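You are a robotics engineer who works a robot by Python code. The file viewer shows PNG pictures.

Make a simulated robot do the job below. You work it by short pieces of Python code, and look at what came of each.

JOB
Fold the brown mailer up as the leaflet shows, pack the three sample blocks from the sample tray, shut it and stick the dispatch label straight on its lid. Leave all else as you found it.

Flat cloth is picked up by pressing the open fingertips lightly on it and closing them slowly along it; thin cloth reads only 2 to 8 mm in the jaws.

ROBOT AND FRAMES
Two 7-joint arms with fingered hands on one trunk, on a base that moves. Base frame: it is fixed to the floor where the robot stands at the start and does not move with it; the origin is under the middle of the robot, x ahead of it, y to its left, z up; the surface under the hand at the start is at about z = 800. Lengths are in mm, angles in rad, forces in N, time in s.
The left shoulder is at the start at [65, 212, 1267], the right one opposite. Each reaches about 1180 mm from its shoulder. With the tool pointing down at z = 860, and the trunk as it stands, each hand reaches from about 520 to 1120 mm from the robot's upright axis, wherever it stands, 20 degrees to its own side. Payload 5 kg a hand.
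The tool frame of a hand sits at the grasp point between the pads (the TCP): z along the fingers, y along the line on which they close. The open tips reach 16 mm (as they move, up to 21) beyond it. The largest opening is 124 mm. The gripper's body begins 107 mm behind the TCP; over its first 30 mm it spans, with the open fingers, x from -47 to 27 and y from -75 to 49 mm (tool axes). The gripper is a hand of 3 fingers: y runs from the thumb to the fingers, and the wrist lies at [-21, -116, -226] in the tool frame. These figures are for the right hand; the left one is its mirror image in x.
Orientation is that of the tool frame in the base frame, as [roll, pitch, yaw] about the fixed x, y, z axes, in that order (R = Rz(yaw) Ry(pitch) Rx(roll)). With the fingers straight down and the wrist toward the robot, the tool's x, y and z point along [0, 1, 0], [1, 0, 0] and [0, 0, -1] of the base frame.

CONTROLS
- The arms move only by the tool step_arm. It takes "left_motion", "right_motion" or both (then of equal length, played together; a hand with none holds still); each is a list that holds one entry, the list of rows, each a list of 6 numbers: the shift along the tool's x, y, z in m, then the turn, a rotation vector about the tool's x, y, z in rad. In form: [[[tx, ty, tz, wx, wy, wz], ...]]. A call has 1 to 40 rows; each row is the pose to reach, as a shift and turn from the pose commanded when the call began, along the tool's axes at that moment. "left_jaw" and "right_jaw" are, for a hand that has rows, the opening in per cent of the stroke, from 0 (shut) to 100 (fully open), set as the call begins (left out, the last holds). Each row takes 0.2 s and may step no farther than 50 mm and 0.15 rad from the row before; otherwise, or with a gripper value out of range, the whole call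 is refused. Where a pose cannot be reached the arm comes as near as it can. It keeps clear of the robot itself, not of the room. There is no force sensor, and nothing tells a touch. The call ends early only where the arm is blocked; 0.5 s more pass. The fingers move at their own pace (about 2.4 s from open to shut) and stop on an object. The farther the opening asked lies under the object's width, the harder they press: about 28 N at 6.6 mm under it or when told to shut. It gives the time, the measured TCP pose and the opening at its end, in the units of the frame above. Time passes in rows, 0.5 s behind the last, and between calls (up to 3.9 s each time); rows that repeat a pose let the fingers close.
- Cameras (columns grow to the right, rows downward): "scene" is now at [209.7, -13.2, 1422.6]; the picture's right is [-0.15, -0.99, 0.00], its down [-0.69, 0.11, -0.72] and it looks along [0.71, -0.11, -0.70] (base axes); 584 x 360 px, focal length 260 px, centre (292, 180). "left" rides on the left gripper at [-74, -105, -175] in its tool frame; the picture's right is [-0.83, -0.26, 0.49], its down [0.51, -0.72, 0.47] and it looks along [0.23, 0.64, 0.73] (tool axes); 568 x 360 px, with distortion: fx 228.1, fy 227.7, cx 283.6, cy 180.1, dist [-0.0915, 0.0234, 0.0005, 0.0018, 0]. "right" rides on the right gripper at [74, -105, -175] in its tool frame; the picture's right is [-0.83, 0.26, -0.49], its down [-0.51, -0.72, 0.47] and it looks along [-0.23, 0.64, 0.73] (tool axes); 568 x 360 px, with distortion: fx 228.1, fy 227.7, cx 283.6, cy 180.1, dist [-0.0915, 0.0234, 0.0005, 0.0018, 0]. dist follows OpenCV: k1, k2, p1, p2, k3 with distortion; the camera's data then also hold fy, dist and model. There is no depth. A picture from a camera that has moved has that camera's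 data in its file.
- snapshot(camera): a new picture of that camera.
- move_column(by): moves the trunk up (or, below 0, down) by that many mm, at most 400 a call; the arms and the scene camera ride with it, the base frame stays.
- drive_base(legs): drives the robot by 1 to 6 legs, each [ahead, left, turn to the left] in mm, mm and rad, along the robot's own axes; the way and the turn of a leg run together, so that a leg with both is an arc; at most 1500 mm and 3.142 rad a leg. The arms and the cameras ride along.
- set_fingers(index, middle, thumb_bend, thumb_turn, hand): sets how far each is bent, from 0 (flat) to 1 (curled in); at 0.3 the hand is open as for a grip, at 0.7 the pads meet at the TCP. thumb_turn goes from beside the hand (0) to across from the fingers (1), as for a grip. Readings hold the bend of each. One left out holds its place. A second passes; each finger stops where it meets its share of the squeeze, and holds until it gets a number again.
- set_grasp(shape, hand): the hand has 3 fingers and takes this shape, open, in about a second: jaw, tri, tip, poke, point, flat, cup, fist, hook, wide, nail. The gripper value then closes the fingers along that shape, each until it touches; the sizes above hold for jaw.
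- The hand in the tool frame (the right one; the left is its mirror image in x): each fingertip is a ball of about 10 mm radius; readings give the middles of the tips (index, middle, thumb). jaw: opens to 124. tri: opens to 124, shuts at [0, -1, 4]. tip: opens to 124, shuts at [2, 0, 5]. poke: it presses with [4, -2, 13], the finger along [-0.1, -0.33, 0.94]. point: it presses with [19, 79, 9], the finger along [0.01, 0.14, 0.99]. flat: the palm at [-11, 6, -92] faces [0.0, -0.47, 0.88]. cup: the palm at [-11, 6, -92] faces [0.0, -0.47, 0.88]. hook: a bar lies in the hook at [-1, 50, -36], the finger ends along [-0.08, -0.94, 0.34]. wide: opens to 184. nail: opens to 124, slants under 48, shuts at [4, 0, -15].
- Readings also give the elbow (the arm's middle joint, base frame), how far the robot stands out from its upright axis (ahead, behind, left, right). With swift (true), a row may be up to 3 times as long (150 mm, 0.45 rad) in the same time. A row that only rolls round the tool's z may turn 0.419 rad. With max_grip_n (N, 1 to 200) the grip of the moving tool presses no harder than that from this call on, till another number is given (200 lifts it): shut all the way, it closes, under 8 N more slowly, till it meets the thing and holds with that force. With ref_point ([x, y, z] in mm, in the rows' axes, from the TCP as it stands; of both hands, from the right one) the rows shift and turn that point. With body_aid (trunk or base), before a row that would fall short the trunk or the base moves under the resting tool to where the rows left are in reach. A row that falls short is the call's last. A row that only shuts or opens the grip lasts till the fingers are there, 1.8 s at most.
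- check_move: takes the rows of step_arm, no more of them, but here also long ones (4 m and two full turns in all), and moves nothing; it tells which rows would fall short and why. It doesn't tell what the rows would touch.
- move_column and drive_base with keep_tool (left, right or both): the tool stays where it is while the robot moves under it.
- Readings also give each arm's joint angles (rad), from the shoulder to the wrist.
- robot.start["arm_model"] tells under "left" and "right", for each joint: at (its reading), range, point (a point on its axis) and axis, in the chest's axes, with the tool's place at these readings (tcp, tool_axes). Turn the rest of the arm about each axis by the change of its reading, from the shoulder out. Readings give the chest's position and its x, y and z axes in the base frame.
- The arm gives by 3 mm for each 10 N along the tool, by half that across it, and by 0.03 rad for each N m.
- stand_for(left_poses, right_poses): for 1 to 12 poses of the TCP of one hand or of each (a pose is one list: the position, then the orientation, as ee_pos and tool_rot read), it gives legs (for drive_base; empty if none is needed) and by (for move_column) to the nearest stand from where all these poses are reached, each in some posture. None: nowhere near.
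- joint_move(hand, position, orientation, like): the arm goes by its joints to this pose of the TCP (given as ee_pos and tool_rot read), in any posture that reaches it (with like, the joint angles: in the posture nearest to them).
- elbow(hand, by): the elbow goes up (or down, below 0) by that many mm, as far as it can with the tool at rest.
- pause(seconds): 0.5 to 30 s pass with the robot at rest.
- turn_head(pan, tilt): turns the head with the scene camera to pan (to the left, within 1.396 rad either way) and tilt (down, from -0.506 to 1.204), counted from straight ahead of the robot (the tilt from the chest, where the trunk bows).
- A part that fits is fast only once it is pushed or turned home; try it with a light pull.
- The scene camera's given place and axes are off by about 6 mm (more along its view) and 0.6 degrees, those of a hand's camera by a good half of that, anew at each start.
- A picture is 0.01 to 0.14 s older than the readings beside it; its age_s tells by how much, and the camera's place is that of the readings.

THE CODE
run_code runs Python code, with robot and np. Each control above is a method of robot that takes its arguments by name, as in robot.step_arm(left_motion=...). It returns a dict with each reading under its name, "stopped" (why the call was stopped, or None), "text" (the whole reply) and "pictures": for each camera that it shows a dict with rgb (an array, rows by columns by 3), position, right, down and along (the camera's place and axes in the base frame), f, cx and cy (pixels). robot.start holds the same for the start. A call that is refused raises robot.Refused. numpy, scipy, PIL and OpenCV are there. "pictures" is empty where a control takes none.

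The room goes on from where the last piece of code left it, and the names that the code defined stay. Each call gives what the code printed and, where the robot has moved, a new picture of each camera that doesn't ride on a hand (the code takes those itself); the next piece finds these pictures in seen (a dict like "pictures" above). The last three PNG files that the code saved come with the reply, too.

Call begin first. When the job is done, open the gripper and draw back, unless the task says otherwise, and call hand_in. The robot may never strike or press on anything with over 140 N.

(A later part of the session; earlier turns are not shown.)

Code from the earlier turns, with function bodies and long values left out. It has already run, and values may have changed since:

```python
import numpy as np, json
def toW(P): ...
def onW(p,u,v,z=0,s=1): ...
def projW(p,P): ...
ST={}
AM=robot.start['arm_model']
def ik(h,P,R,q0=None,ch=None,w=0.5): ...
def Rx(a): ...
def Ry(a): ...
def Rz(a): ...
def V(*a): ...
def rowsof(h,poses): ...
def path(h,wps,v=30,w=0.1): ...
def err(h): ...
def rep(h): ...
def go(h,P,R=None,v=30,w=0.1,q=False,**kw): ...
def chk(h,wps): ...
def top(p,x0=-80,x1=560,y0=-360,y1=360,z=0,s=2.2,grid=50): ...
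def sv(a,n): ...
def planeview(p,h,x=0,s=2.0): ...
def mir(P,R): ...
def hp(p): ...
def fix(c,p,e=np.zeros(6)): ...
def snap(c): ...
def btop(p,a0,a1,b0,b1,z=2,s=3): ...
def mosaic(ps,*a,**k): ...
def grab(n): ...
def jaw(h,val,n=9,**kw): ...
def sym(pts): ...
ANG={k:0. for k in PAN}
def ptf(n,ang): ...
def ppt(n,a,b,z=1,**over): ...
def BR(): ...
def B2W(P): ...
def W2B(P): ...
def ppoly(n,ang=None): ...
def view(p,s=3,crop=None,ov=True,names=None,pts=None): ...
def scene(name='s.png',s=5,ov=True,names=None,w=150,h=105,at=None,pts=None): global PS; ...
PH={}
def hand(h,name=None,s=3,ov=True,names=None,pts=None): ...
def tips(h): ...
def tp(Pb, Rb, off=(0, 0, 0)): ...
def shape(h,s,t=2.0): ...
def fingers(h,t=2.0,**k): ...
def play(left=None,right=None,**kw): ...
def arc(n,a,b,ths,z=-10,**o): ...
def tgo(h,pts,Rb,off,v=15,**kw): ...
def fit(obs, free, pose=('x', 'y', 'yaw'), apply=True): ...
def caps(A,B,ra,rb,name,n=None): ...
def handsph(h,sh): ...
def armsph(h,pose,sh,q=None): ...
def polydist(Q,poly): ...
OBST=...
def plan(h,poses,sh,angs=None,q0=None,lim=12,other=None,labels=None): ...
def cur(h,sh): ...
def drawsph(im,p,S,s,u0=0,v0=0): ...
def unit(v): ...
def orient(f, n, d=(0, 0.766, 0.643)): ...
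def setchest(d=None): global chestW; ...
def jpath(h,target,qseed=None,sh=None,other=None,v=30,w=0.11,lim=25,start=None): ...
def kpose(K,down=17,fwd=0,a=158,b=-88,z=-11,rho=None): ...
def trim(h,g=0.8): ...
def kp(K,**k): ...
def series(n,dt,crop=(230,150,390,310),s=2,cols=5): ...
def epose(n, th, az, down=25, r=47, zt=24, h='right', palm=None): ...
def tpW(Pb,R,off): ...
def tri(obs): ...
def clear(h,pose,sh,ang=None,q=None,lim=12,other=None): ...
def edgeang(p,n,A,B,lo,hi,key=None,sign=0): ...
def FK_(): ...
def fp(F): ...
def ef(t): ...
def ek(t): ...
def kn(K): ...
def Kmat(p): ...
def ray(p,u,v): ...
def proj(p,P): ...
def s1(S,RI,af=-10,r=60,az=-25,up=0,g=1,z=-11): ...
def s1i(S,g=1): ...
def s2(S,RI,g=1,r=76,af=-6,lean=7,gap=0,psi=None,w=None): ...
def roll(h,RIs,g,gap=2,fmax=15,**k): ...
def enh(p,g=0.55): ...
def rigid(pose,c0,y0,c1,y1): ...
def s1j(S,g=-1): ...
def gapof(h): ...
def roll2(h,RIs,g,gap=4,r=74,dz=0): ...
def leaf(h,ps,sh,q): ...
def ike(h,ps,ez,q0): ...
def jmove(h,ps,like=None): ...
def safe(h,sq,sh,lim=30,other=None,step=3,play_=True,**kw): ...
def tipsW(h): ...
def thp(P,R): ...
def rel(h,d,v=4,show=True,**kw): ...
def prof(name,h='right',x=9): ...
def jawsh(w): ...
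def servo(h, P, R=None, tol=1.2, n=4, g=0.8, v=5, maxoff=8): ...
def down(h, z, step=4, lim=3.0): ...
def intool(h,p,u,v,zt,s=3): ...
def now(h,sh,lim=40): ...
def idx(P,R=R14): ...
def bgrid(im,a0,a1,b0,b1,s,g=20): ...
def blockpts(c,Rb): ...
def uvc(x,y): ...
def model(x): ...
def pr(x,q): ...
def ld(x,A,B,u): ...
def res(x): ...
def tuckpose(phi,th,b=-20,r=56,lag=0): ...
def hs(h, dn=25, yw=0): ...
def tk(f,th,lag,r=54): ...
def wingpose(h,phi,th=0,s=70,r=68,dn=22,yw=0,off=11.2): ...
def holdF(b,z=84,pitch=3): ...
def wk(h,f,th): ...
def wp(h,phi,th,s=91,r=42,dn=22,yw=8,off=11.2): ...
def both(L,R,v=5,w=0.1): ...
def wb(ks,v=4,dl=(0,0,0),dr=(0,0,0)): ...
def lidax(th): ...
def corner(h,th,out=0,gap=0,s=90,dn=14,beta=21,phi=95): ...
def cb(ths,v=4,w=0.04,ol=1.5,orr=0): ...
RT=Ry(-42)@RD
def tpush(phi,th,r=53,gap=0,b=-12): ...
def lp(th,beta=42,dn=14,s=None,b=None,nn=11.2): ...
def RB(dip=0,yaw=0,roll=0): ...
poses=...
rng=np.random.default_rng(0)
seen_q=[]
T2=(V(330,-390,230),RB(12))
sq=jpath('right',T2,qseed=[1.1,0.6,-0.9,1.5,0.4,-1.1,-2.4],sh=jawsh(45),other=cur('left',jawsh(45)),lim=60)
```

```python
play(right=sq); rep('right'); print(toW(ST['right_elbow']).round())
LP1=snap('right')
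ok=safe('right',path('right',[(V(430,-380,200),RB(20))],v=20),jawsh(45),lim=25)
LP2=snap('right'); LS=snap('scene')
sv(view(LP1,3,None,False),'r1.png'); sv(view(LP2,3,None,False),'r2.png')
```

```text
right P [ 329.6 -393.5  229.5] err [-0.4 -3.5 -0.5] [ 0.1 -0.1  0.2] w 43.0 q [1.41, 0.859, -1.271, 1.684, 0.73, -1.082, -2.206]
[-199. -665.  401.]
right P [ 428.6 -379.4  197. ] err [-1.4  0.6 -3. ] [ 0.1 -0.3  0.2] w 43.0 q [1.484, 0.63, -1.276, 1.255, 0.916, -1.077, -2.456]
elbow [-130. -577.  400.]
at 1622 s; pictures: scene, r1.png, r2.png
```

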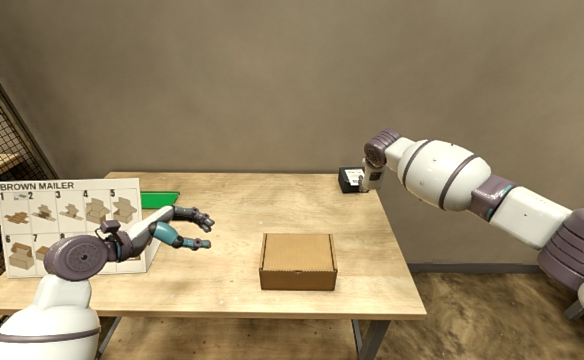

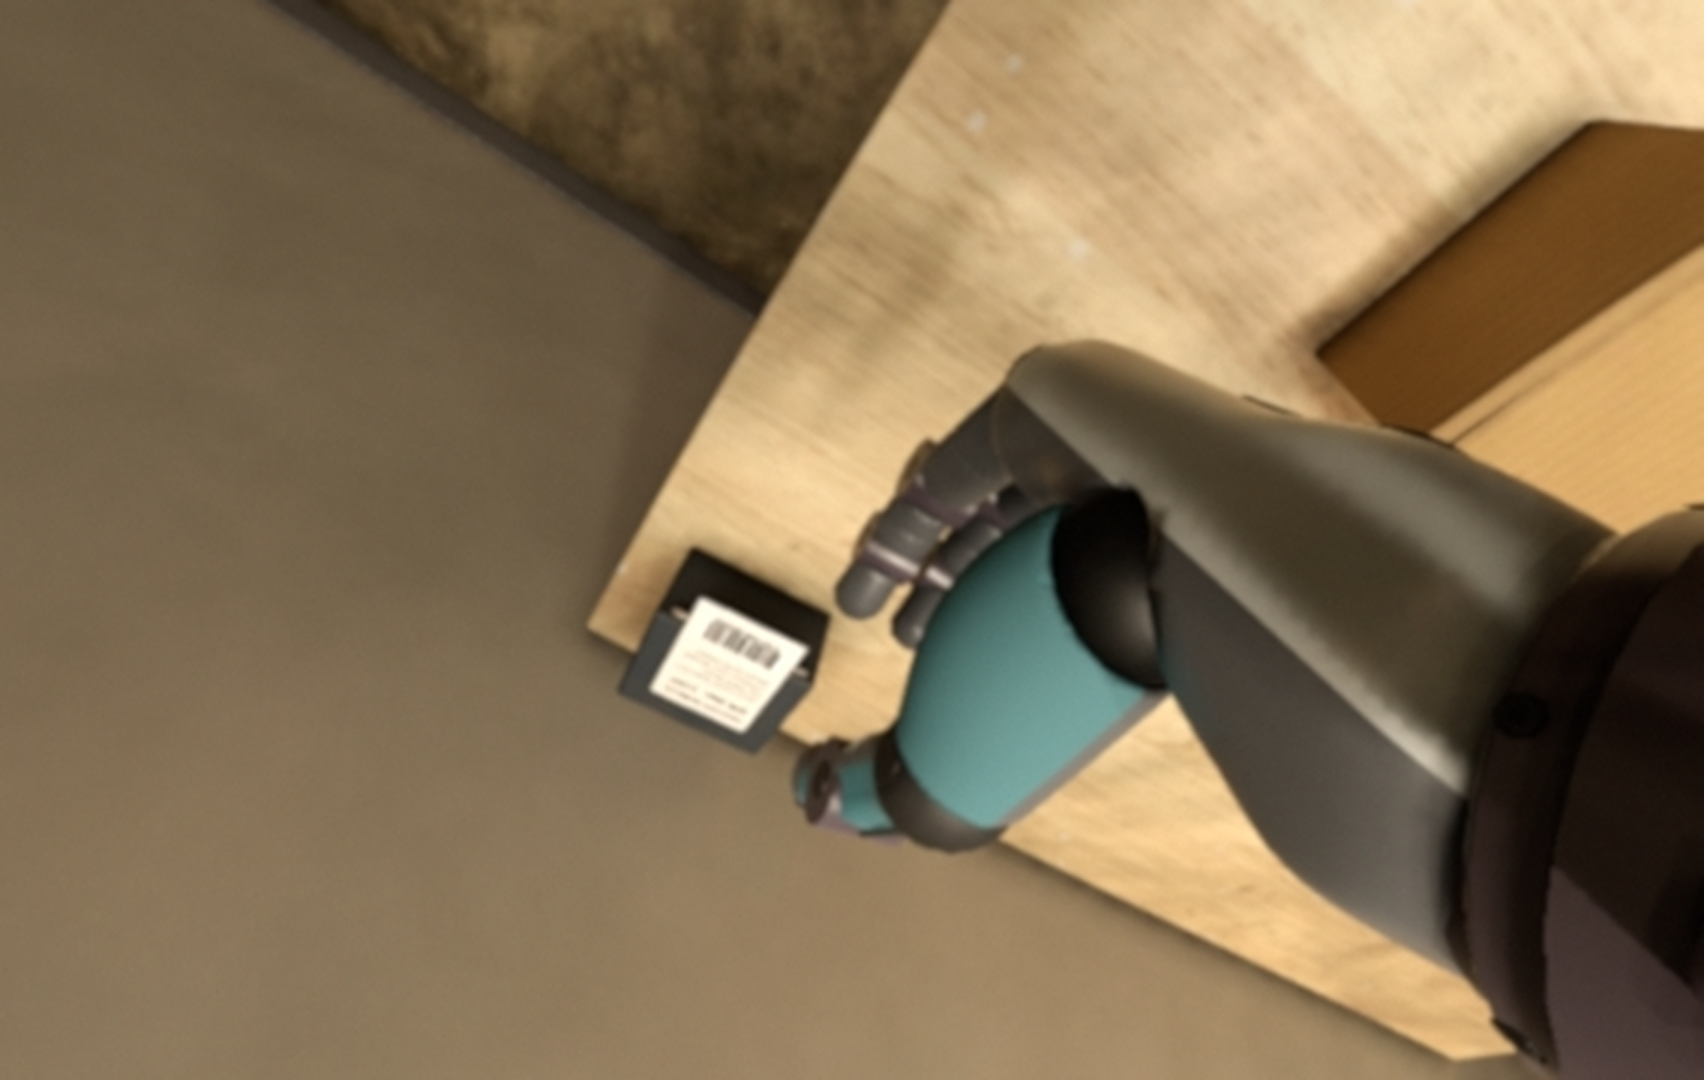

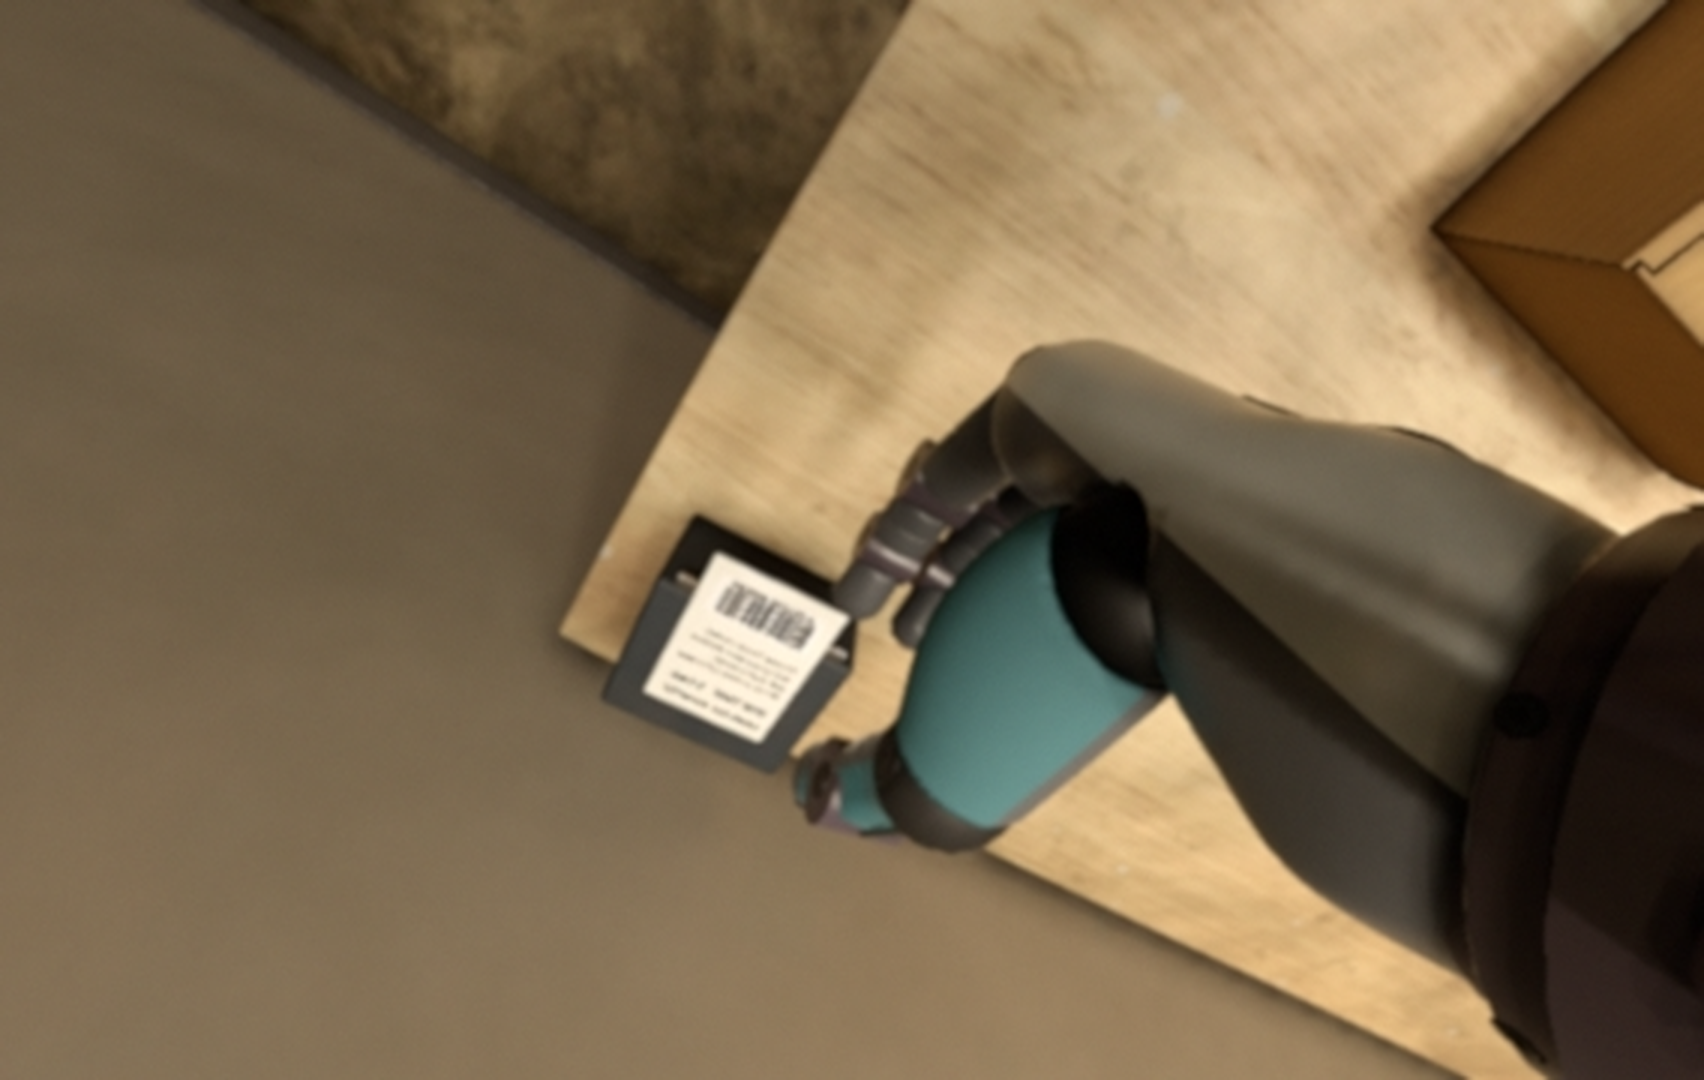

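```python
ok=safe('right',path('right',[(V(420,-385,95),RB(5))],v=15),jawsh(45),lim=12)
LP3=snap('right'); LL=snap('left')
sv(view(LP3,3,None,False),'r1.png')
c=projW(LL,V(560,-390,70))[0].astype(int); print(c); sv(view(LL,16,(c[0]-30,c[1]-22,c[0]+30,c[1]+22),False),'l1.png')
obs={'NR':[(LP1,702,597,3),(LP2,717,551,3)],'NL':[(LP1,809,649,3),(LP2,853,617,3)],'FL':[(LP1,743,732,3),(LP2,761,743,3)],'FR':[(LP1,650,689,3),(LP2,643,689,3)]}
for k,o in obs.items(): print(k,tri(o),[onW(p,u,v,72,s).round(1) for p,u,v,s in o])
```

```text
right P [ 420.5 -385.9   94.2] err [ 0.5 -0.9 -0.8] [ 0.2 -0.1  0. ] w 43.0 q [1.279, 0.639, -1.279, 1.26, 0.496, -0.749, -2.187]
elbow [-166. -579.  328.]
[365 169]
NR [ 504.8 -426.7   73.1] [array([ 505.9, -426.5,   72. ]), array([ 505.6, -426.8,   72. ])]
NL [ 496.7 -350.    75. ] [array([ 499.7, -349.5,   72. ]), array([ 498.9, -348.2,   72. ])]
FL [ 613.2 -341.    73.9] [array([ 615.7, -341.1,   72. ]), array([ 615.5, -339.4,   72. ])]
FR [ 618.2 -418.6   74.1] [array([ 621.3, -418.2,   72. ]), array([ 620.6, -418.5,   72. ])]
at 1624 s; pictures: scene, r1.png, l1.png
```

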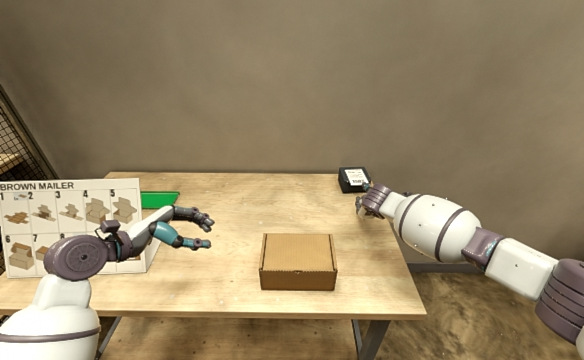

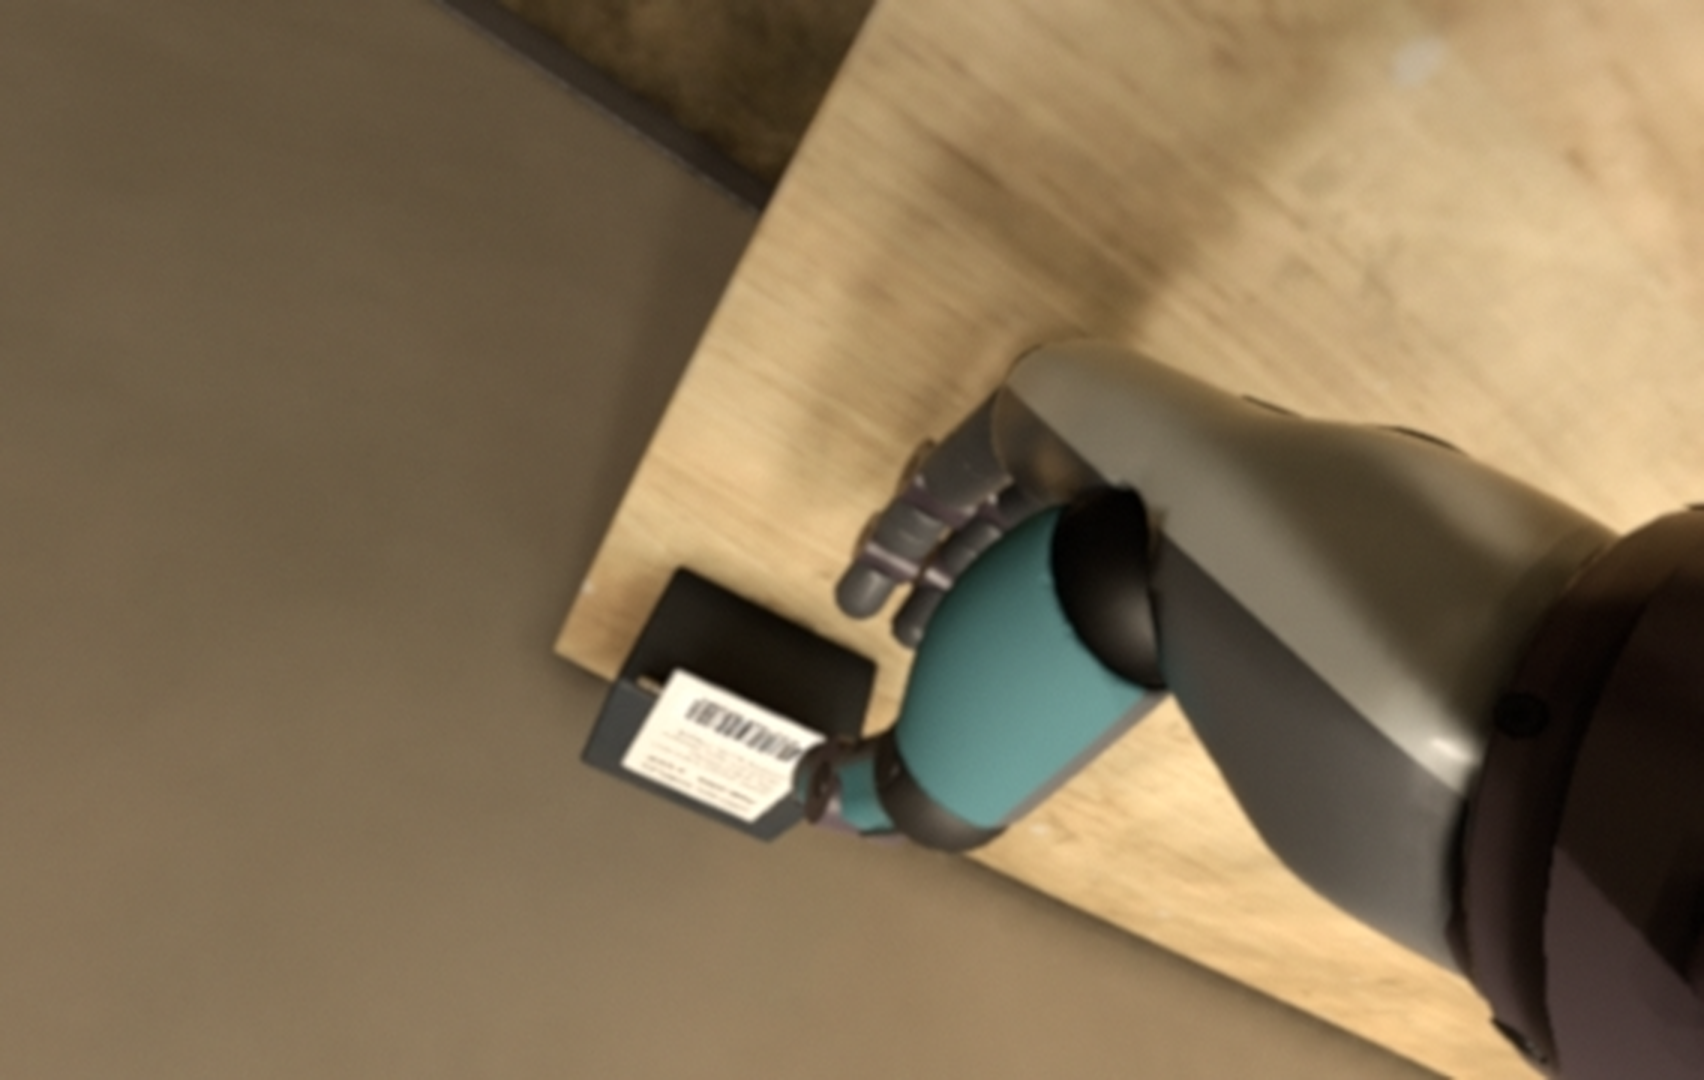

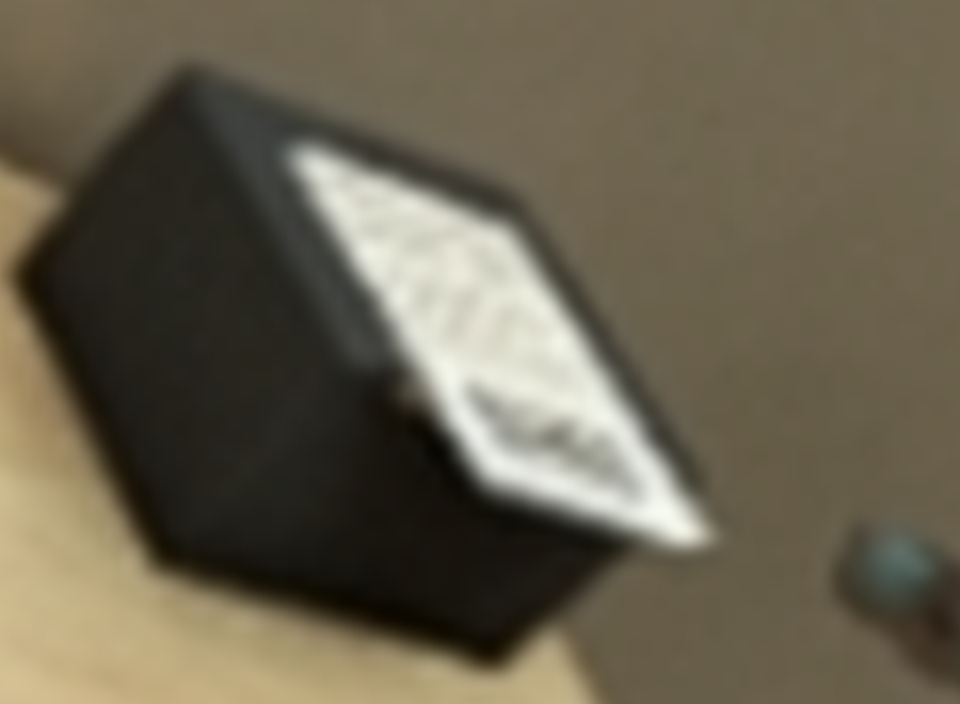

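```python
obs['NR'].append((LP3,676,669,3)); obs['FR'].append((LP3,621,765,3)); obs['FL'].append((LP3,752,822,3))
obs['barR']=[(LP1,673,610,3),(LP2,679,576,3),(LP3,638,682,3)]; obs['barL']=[(LP1,808,674,3),(LP2,846,655,3)]
obs['topFR']=[(LP1,657,610,3),(LP2,659,579,3),(LP3,613,681,3)]; obs['botFR']=[(LP1,694,548,3),(LP2,697,514,3),(LP3,680,567,3)]; obs['botFL']=[(LP1,831,613,3),(LP3,877,663,3)]
for k,o in obs.items():
    P=tri(o); print(k,P,[np.round(((projW(p,P)[0]+.5)*3-.5)-V(u,v,0)[:2],0).tolist() for p,u,v,s in o])
sv(top(LP2,480,660,-470,-300,z=73,s=6,grid=20),'t.png')
```

```text
NR [ 500.4 -427.5   78.4] [[-1.0, 1.0], [0.0, -1.0], [1.0, -1.0]]
NL [ 496.7 -350.    75. ] [[1.0, 1.0], [-1.0, -1.0]]
FL [ 606.8 -343.2   79.2] [[0.0, 1.0], [-1.0, -1.0], [1.0, -0.0]]
FR [ 610.4 -419.3   80.3] [[-0.0, 1.0], [1.0, -1.0], [-0.0, -1.0]]
barR [ 526.5 -436.9   77.3] [[-1.0, 2.0], [0.0, -2.0], [1.0, -1.0]]
barL [ 526.1 -335.5   68.2] [[0.0, 0.0], [-0.0, -0.0]]
topFR [ 533.5 -445.5   78.4] [[-1.0, 3.0], [-1.0, -3.0], [2.0, -1.0]]
botFR [ 535.1 -443.8    7.8] [[-0.0, 1.0], [-0.0, -1.0], [1.0, -0.0]]
botFL [ 517.9 -334.6   13.1] [[-1.0, 0.0], [1.0, -0.0]]
at 1624 s; pictures: t.png
```

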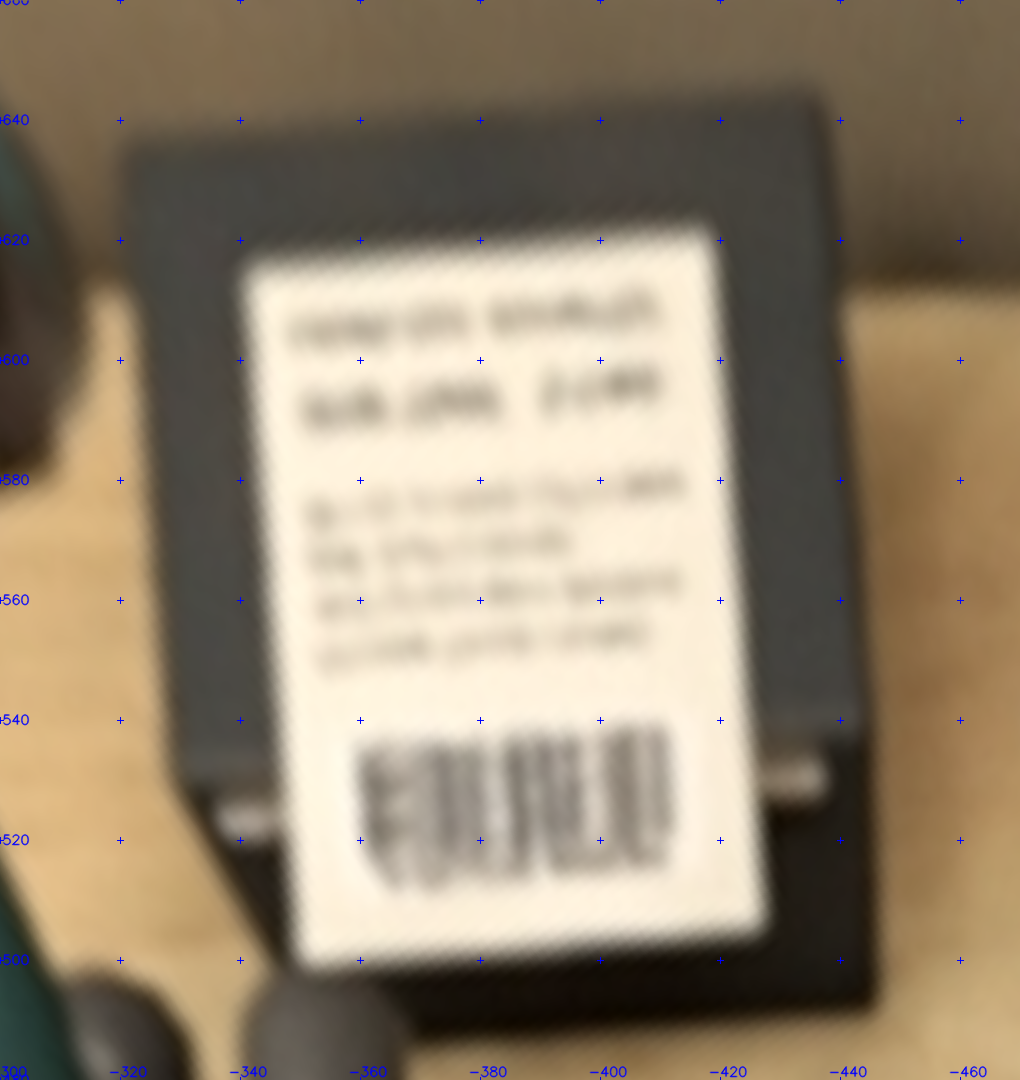

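```python
def cu(x,y,u0,v0,s): return (u0+(x+.5)/s-.5, v0+(y+.5)/s-.5)
for k,(x,y) in dict(FL=(284,148),FR=(507,220),NR=(718,541),NL=(482,488)).items():
    o=obs[k]+[(LL,*cu(x,y,335,147,16),1)]; P=tri(o); print(k,P,[np.round((projW(p,P)[0]-(np.array([u,v])+.5)/s+.5),1).tolist() for p,u,v,s in o])
o=obs['botFL']+[(LL,*cu(155,565,335,147,16),1)]; print('botFL',tri(o))
o=obs['botFR']+[(LL,*cu(503,668,335,147,16),1)]; print('botFR',tri(o))
LS=snap('scene'); c=projW(LS,V(560,-390,70))[0].astype(int); print(c)
sv(view(LS,20,(c[0]-25,c[1]-20,c[0]+25,c[1]+20),False,None,[V(500.4,-427.5,78.4),V(494.5,-351,79),V(606.8,-343.2,79.2),V(610.4,-419.3,80.3)]),'s.png')
```

```text
FL [ 612.4 -341.3   75.6] [[0.1, 0.6], [-0.4, 0.1], [0.5, -0.9], [0.1, 0.1]]
FR [ 619.2 -418.1   75.9] [[-0.3, 1.0], [-0.2, 1.2], [0.4, -0.7], [0.0, 0.8]]
NR [ 504.  -426.8   76.7] [[-0.6, 1.0], [-0.3, 0.9], [0.6, 0.1], [0.0, 1.0]]
NL [ 496.7 -349.9   74.7] [[0.3, 0.1], [-0.3, -0.4], [0.0, -0.1]]
botFL [ 531.6 -328.7    1.6]
botFR [ 539.1 -443.5    4.2]
[356 177]
at 1624 s; pictures: s.png
```

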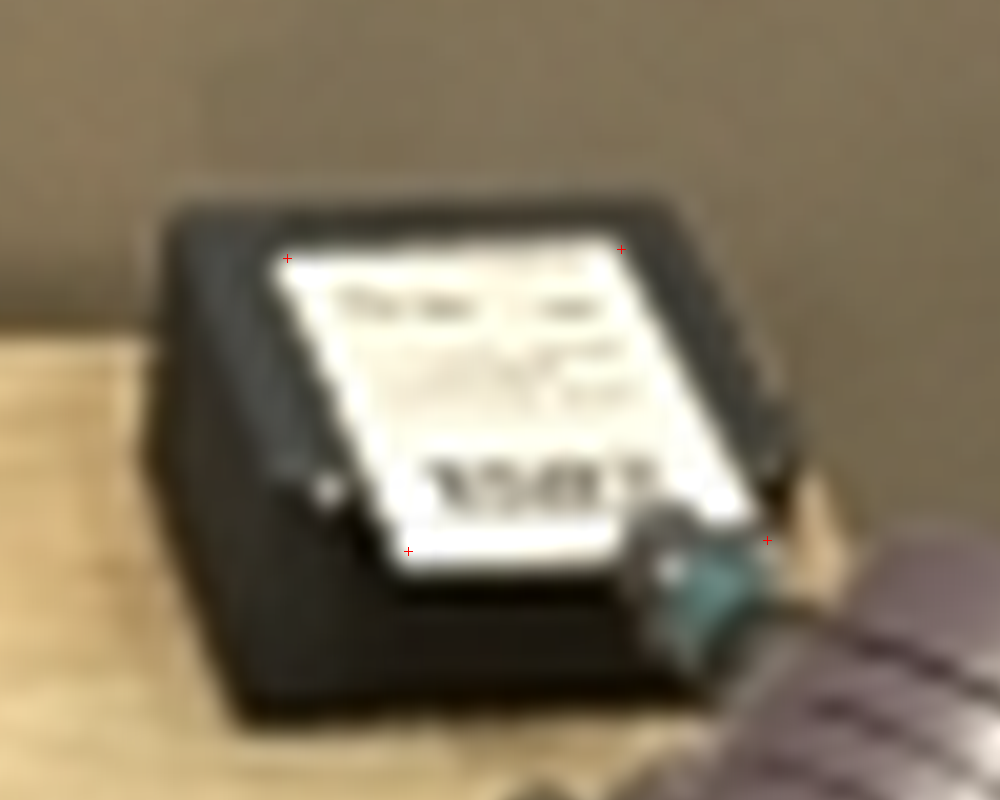

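```python
OBST['disp']=(V(532,-446,0),V(645,-322,73))
RG=RB(2,4.3); dL=Rz(4.3)@V(1,0,0); E0=V(500.8,-388.3,75)
PG=E0+dL*(10-4.5)+V(0,0,-0.5)
jaw('right',17,n=4)
plan('right',[(PG-dL*40,RG),(PG,RG)],jawsh(21),lim=20)
go('right',PG-dL*35+V(0,0,4),RG,v=8); servo('right',PG-dL*22,RG); print(tipsW('right').tolist())
hand('right','r1.png',ov=False)
rel('right',tuple(dL*21),3); servo('right',PG,RG,maxoff=6); print(tipsW('right').tolist())
hand('right',ov=False); LL=snap('left'); c=projW(LL,V(520,-390,70))[0].astype(int); sv(view(LL,16,(c[0]-30,c[1]-22,c[0]+30,c[1]+22),False),'l1.png')
```

```text
0 e0 [ 1.3  0.6 -1.3  1.   0.6 -0.5 -2.3] el [-147. -551.  327.] table/mid2:12
1 e0 [ 1.4  0.5 -1.3  0.8  0.7 -0.5 -2.5] el [-119. -507.  335.] disp/idx3:11 table/mid2:12 disp/mid3:13
right P [ 470.  -390.9   75.5] err [-1.4 -0.4 -3. ] [ 0.2  0.1 -0.1] w 21.2 q [1.311, 0.555, -1.312, 1.023, 0.585, -0.541, -2.339]
right servo e [ 0.4  0.4 -0.5] off [0.2 0.7 1.3]
[[490.4, -396.4, 53.4], [488.2, -373.7, 53.4], [488.4, -388.8, 95.1]]
right [[510.1, -397.0, 53.5], [507.9, -374.3, 53.5], [508.1, -389.5, 95.2]] err [-1.1 -2.6 -1.7]
right servo e [-2.4 -0.1  1.3] off [-1.1  1.   1.6]
[[509.5, -395.3, 55.2], [507.3, -372.6, 55.2], [507.5, -387.7, 96.9]]
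at 1634 s; pictures: scene, r1.png, right.png, l1.png
```

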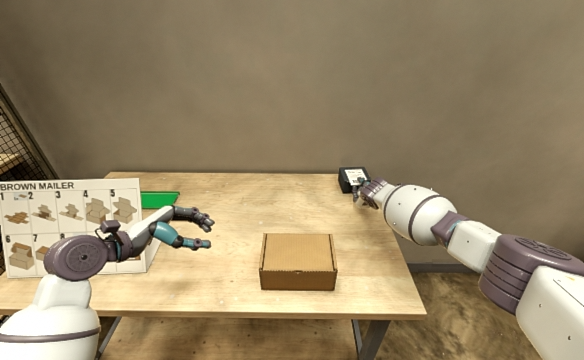

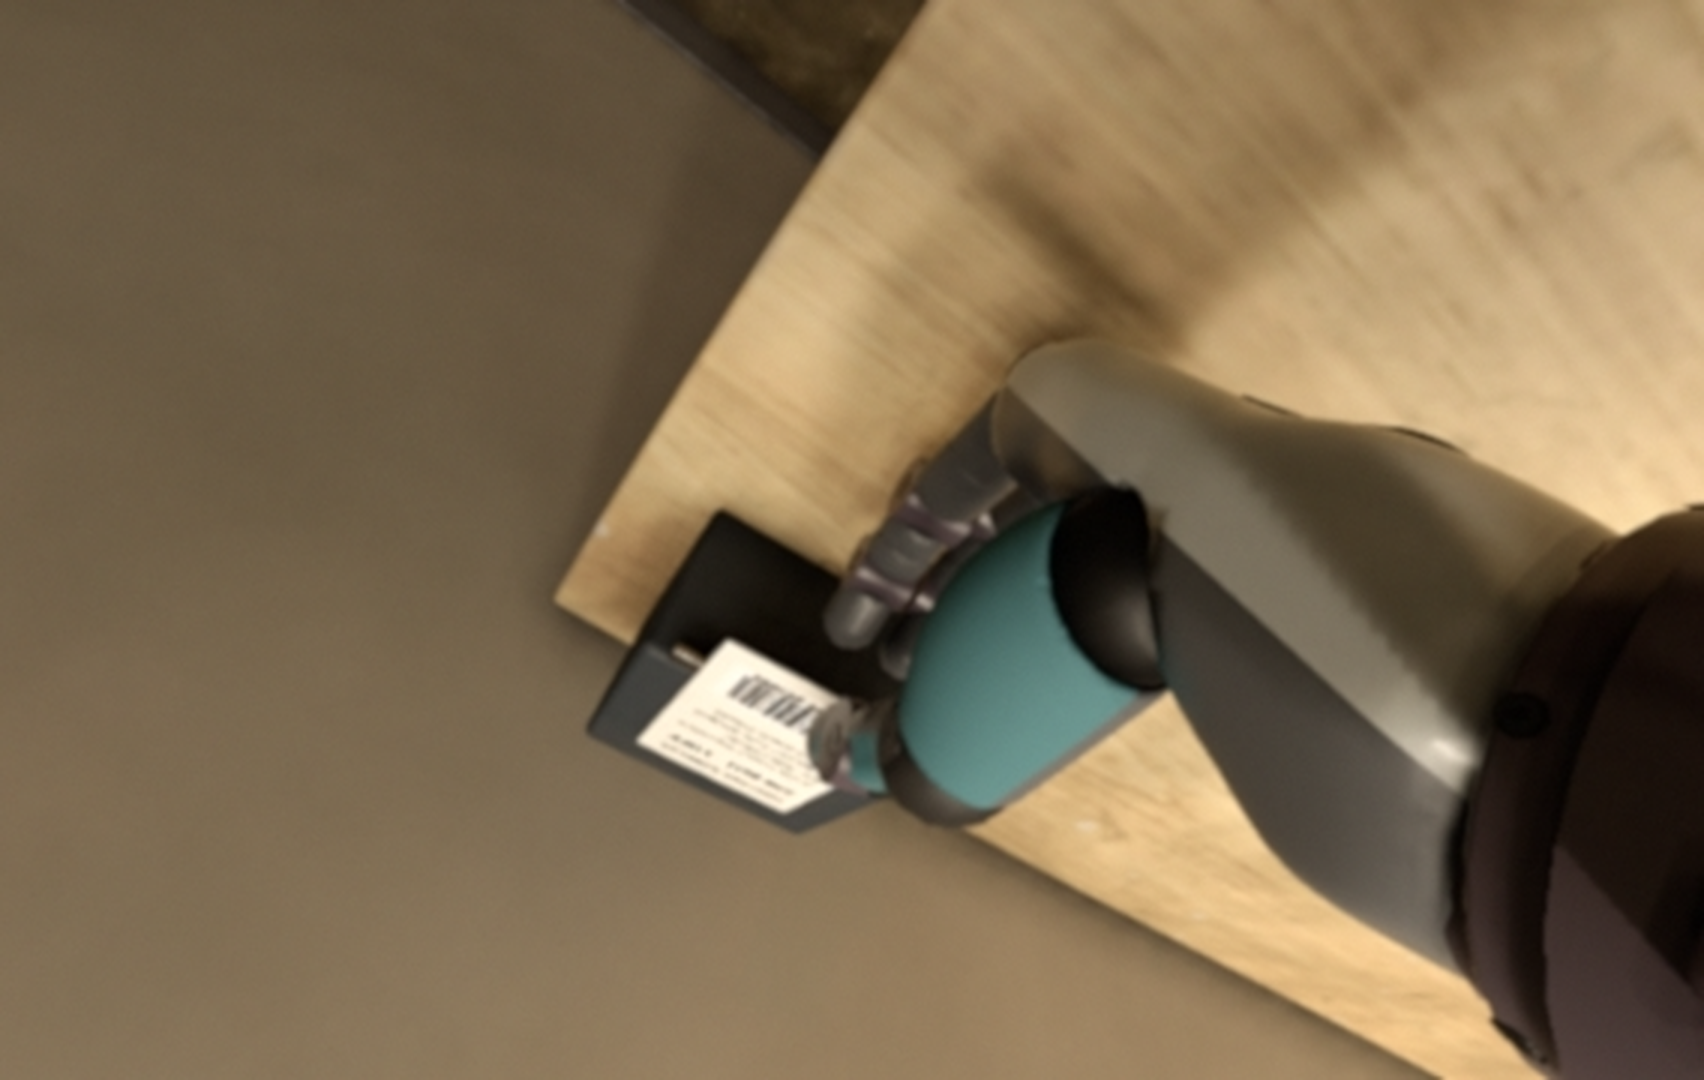

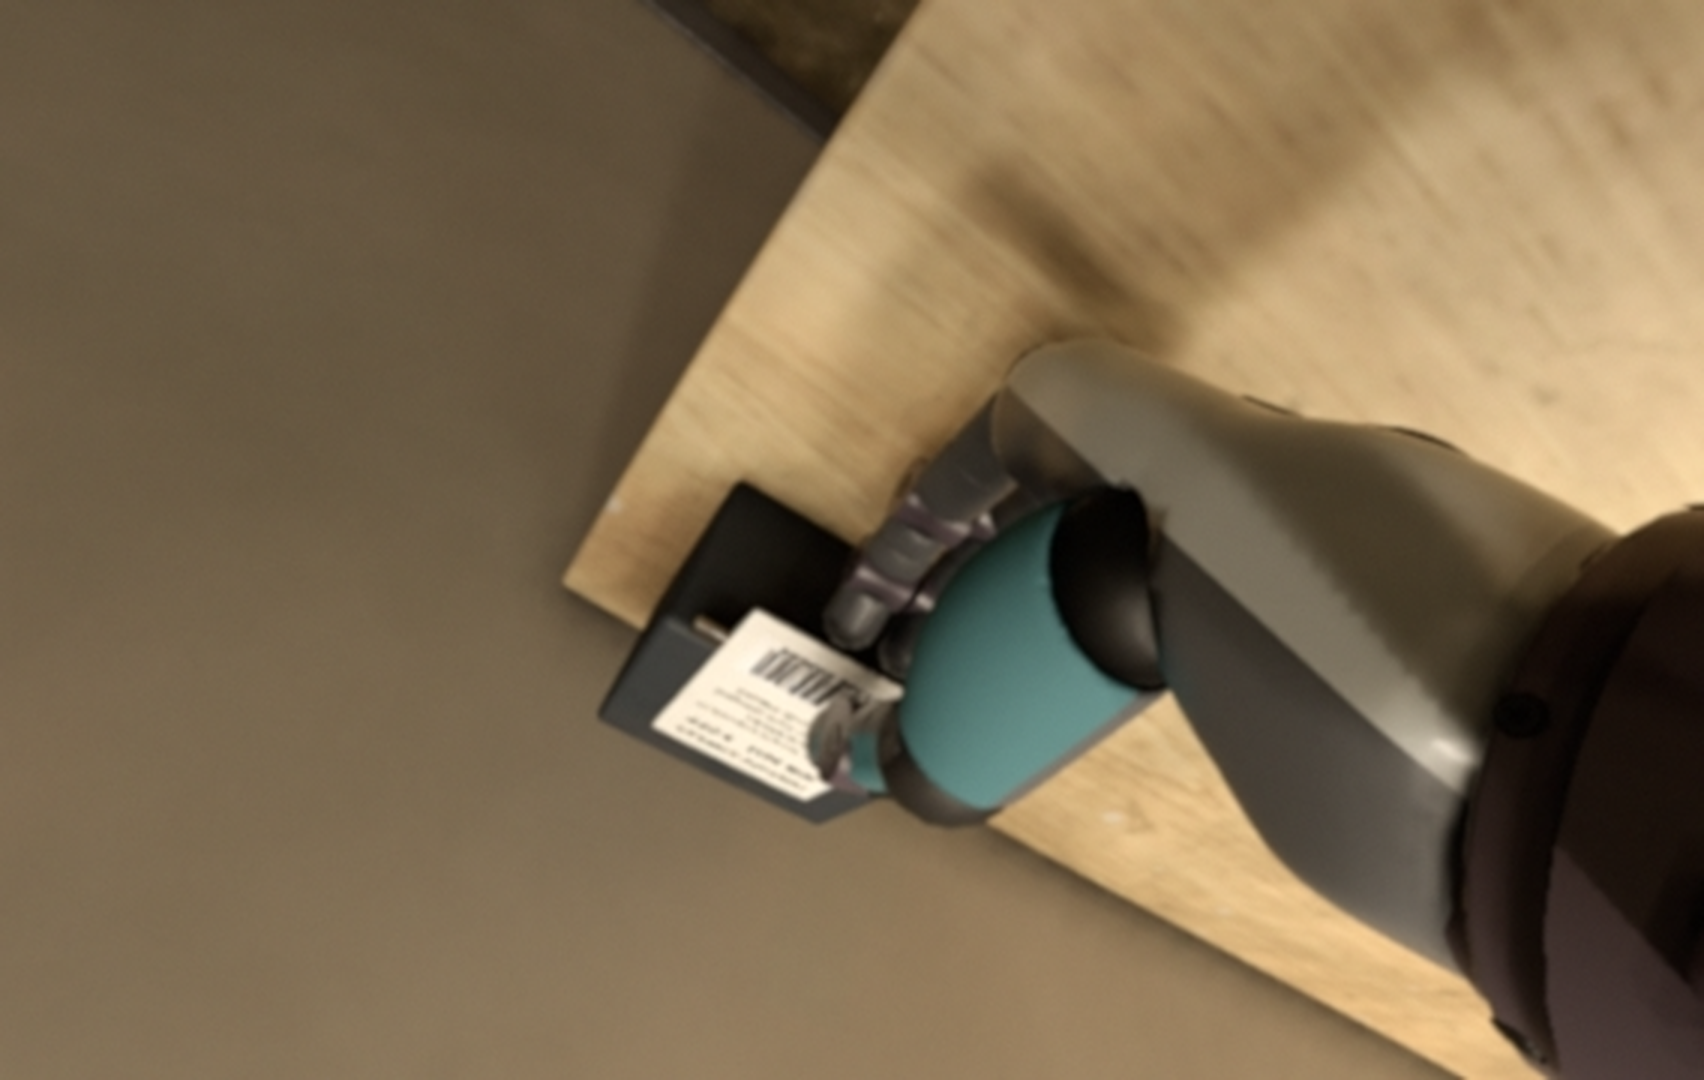

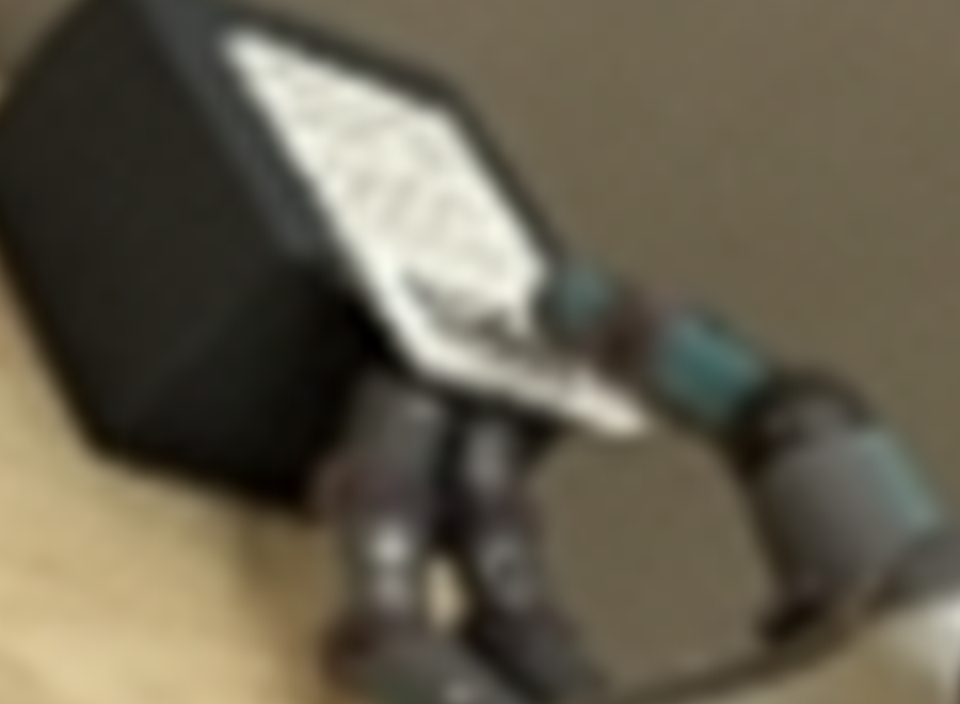

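```python
p=PH['right']; LP4=p
sv(view(p,10,(205,190,315,280),False),'r1.png')
for z in (73,75,77):
    Q={k:onW(p,u,v,z,3) for k,(u,v) in dict(NR=(755,606),FR=(651,723),FL=(805,801)).items()}
    print(z,{k:q.round(1).tolist() for k,q in Q.items()},np.linalg.norm(Q['NR']-Q['FR']).round(1),np.linalg.norm(Q['FL']-Q['FR']).round(1))
print(tri([(LP2,717,551,3),(p,755,606,3)]),tri([(LP2,643,689,3),(p,651,723,3)]),tri([(LP1,702,597,3),(p,755,606,3)]))
```

```text
73 {'NR': [507.9, -426.3, 73.0], 'FR': [624.9, -417.0, 73.0], 'FL': [621.5, -337.4, 73.0]} 117.3 79.7
75 {'NR': [505.1, -427.0, 75.0], 'FR': [620.0, -417.9, 75.0], 'FL': [616.7, -339.6, 75.0]} 115.3 78.3
77 {'NR': [502.2, -427.8, 77.0], 'FR': [615.1, -418.8, 77.0], 'FL': [611.8, -341.9, 77.0]} 113.3 77.0
[ 502.3 -427.5   76.8] [ 614.7 -419.    77.2] [ 500.7 -427.6   77.5]
at 1634 s; pictures: r1.png
```

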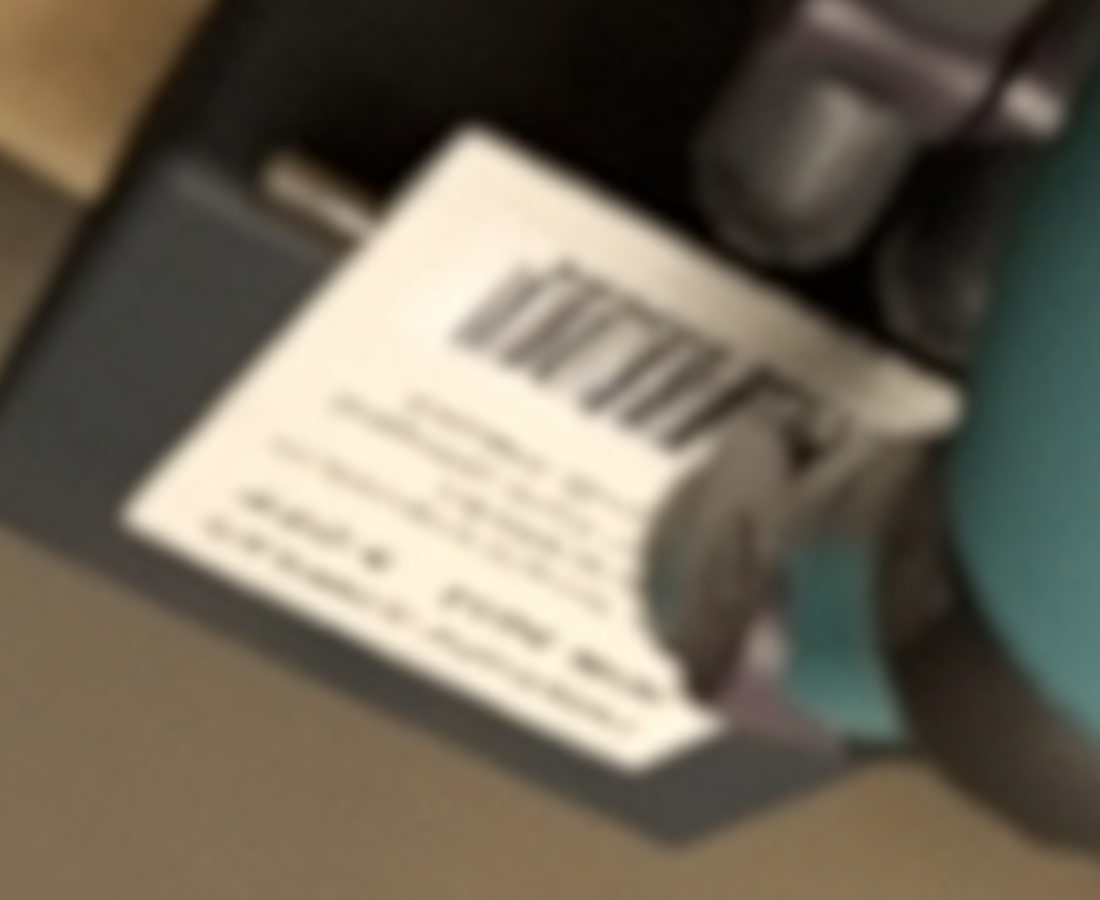

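```python
rel('right',tuple(dL*2),1)
print(jaw('right',0,n=7,max_grip_n=15),ST['right_fingertips'],err('right'))
hand('right','r1.png',ov=False)
rel('right',tuple(-dL*4+V(0,0,4)),1.5); rel('right',tuple(-dL*8+V(0,0,6)),2)
print(ST['right_fingertips'])
hand('right',ov=False); LL=snap('left'); c=projW(LL,V(520,-390,70))[0].astype(int); sv(view(LL,16,(c[0]-30,c[1]-22,c[0]+30,c[1]+22),False),'l1.png')
```

```text
right [[512.7, -395.0, 53.2], [510.5, -372.3, 53.2], [510.7, -387.5, 94.9]] err [-0.1 -1.  -2.3]
0.0 [[8.8, 5.8, 3.6], [-16.7, 6.1, 3.8], [0.2, -10.4, 2.3]] (array([-0.2, -1.1, -2.6]), array([ 0.2,  0.1, -0.4]))
right [[506.9, -396.7, 71.4], [505.3, -371.2, 71.2], [505.6, -388.2, 87.7]] err [-0.3 -1.1 -2.7]
right [[499.2, -398.5, 80.3], [497.6, -373.1, 80.1], [497.9, -390.0, 96.6]] err [ 0.  -2.4  0.2]
[[8.8, 5.8, 3.6], [-16.7, 6.1, 3.8], [0.2, -10.4, 2.3]]
at 1639 s; pictures: scene, r1.png, right.png, l1.png
```

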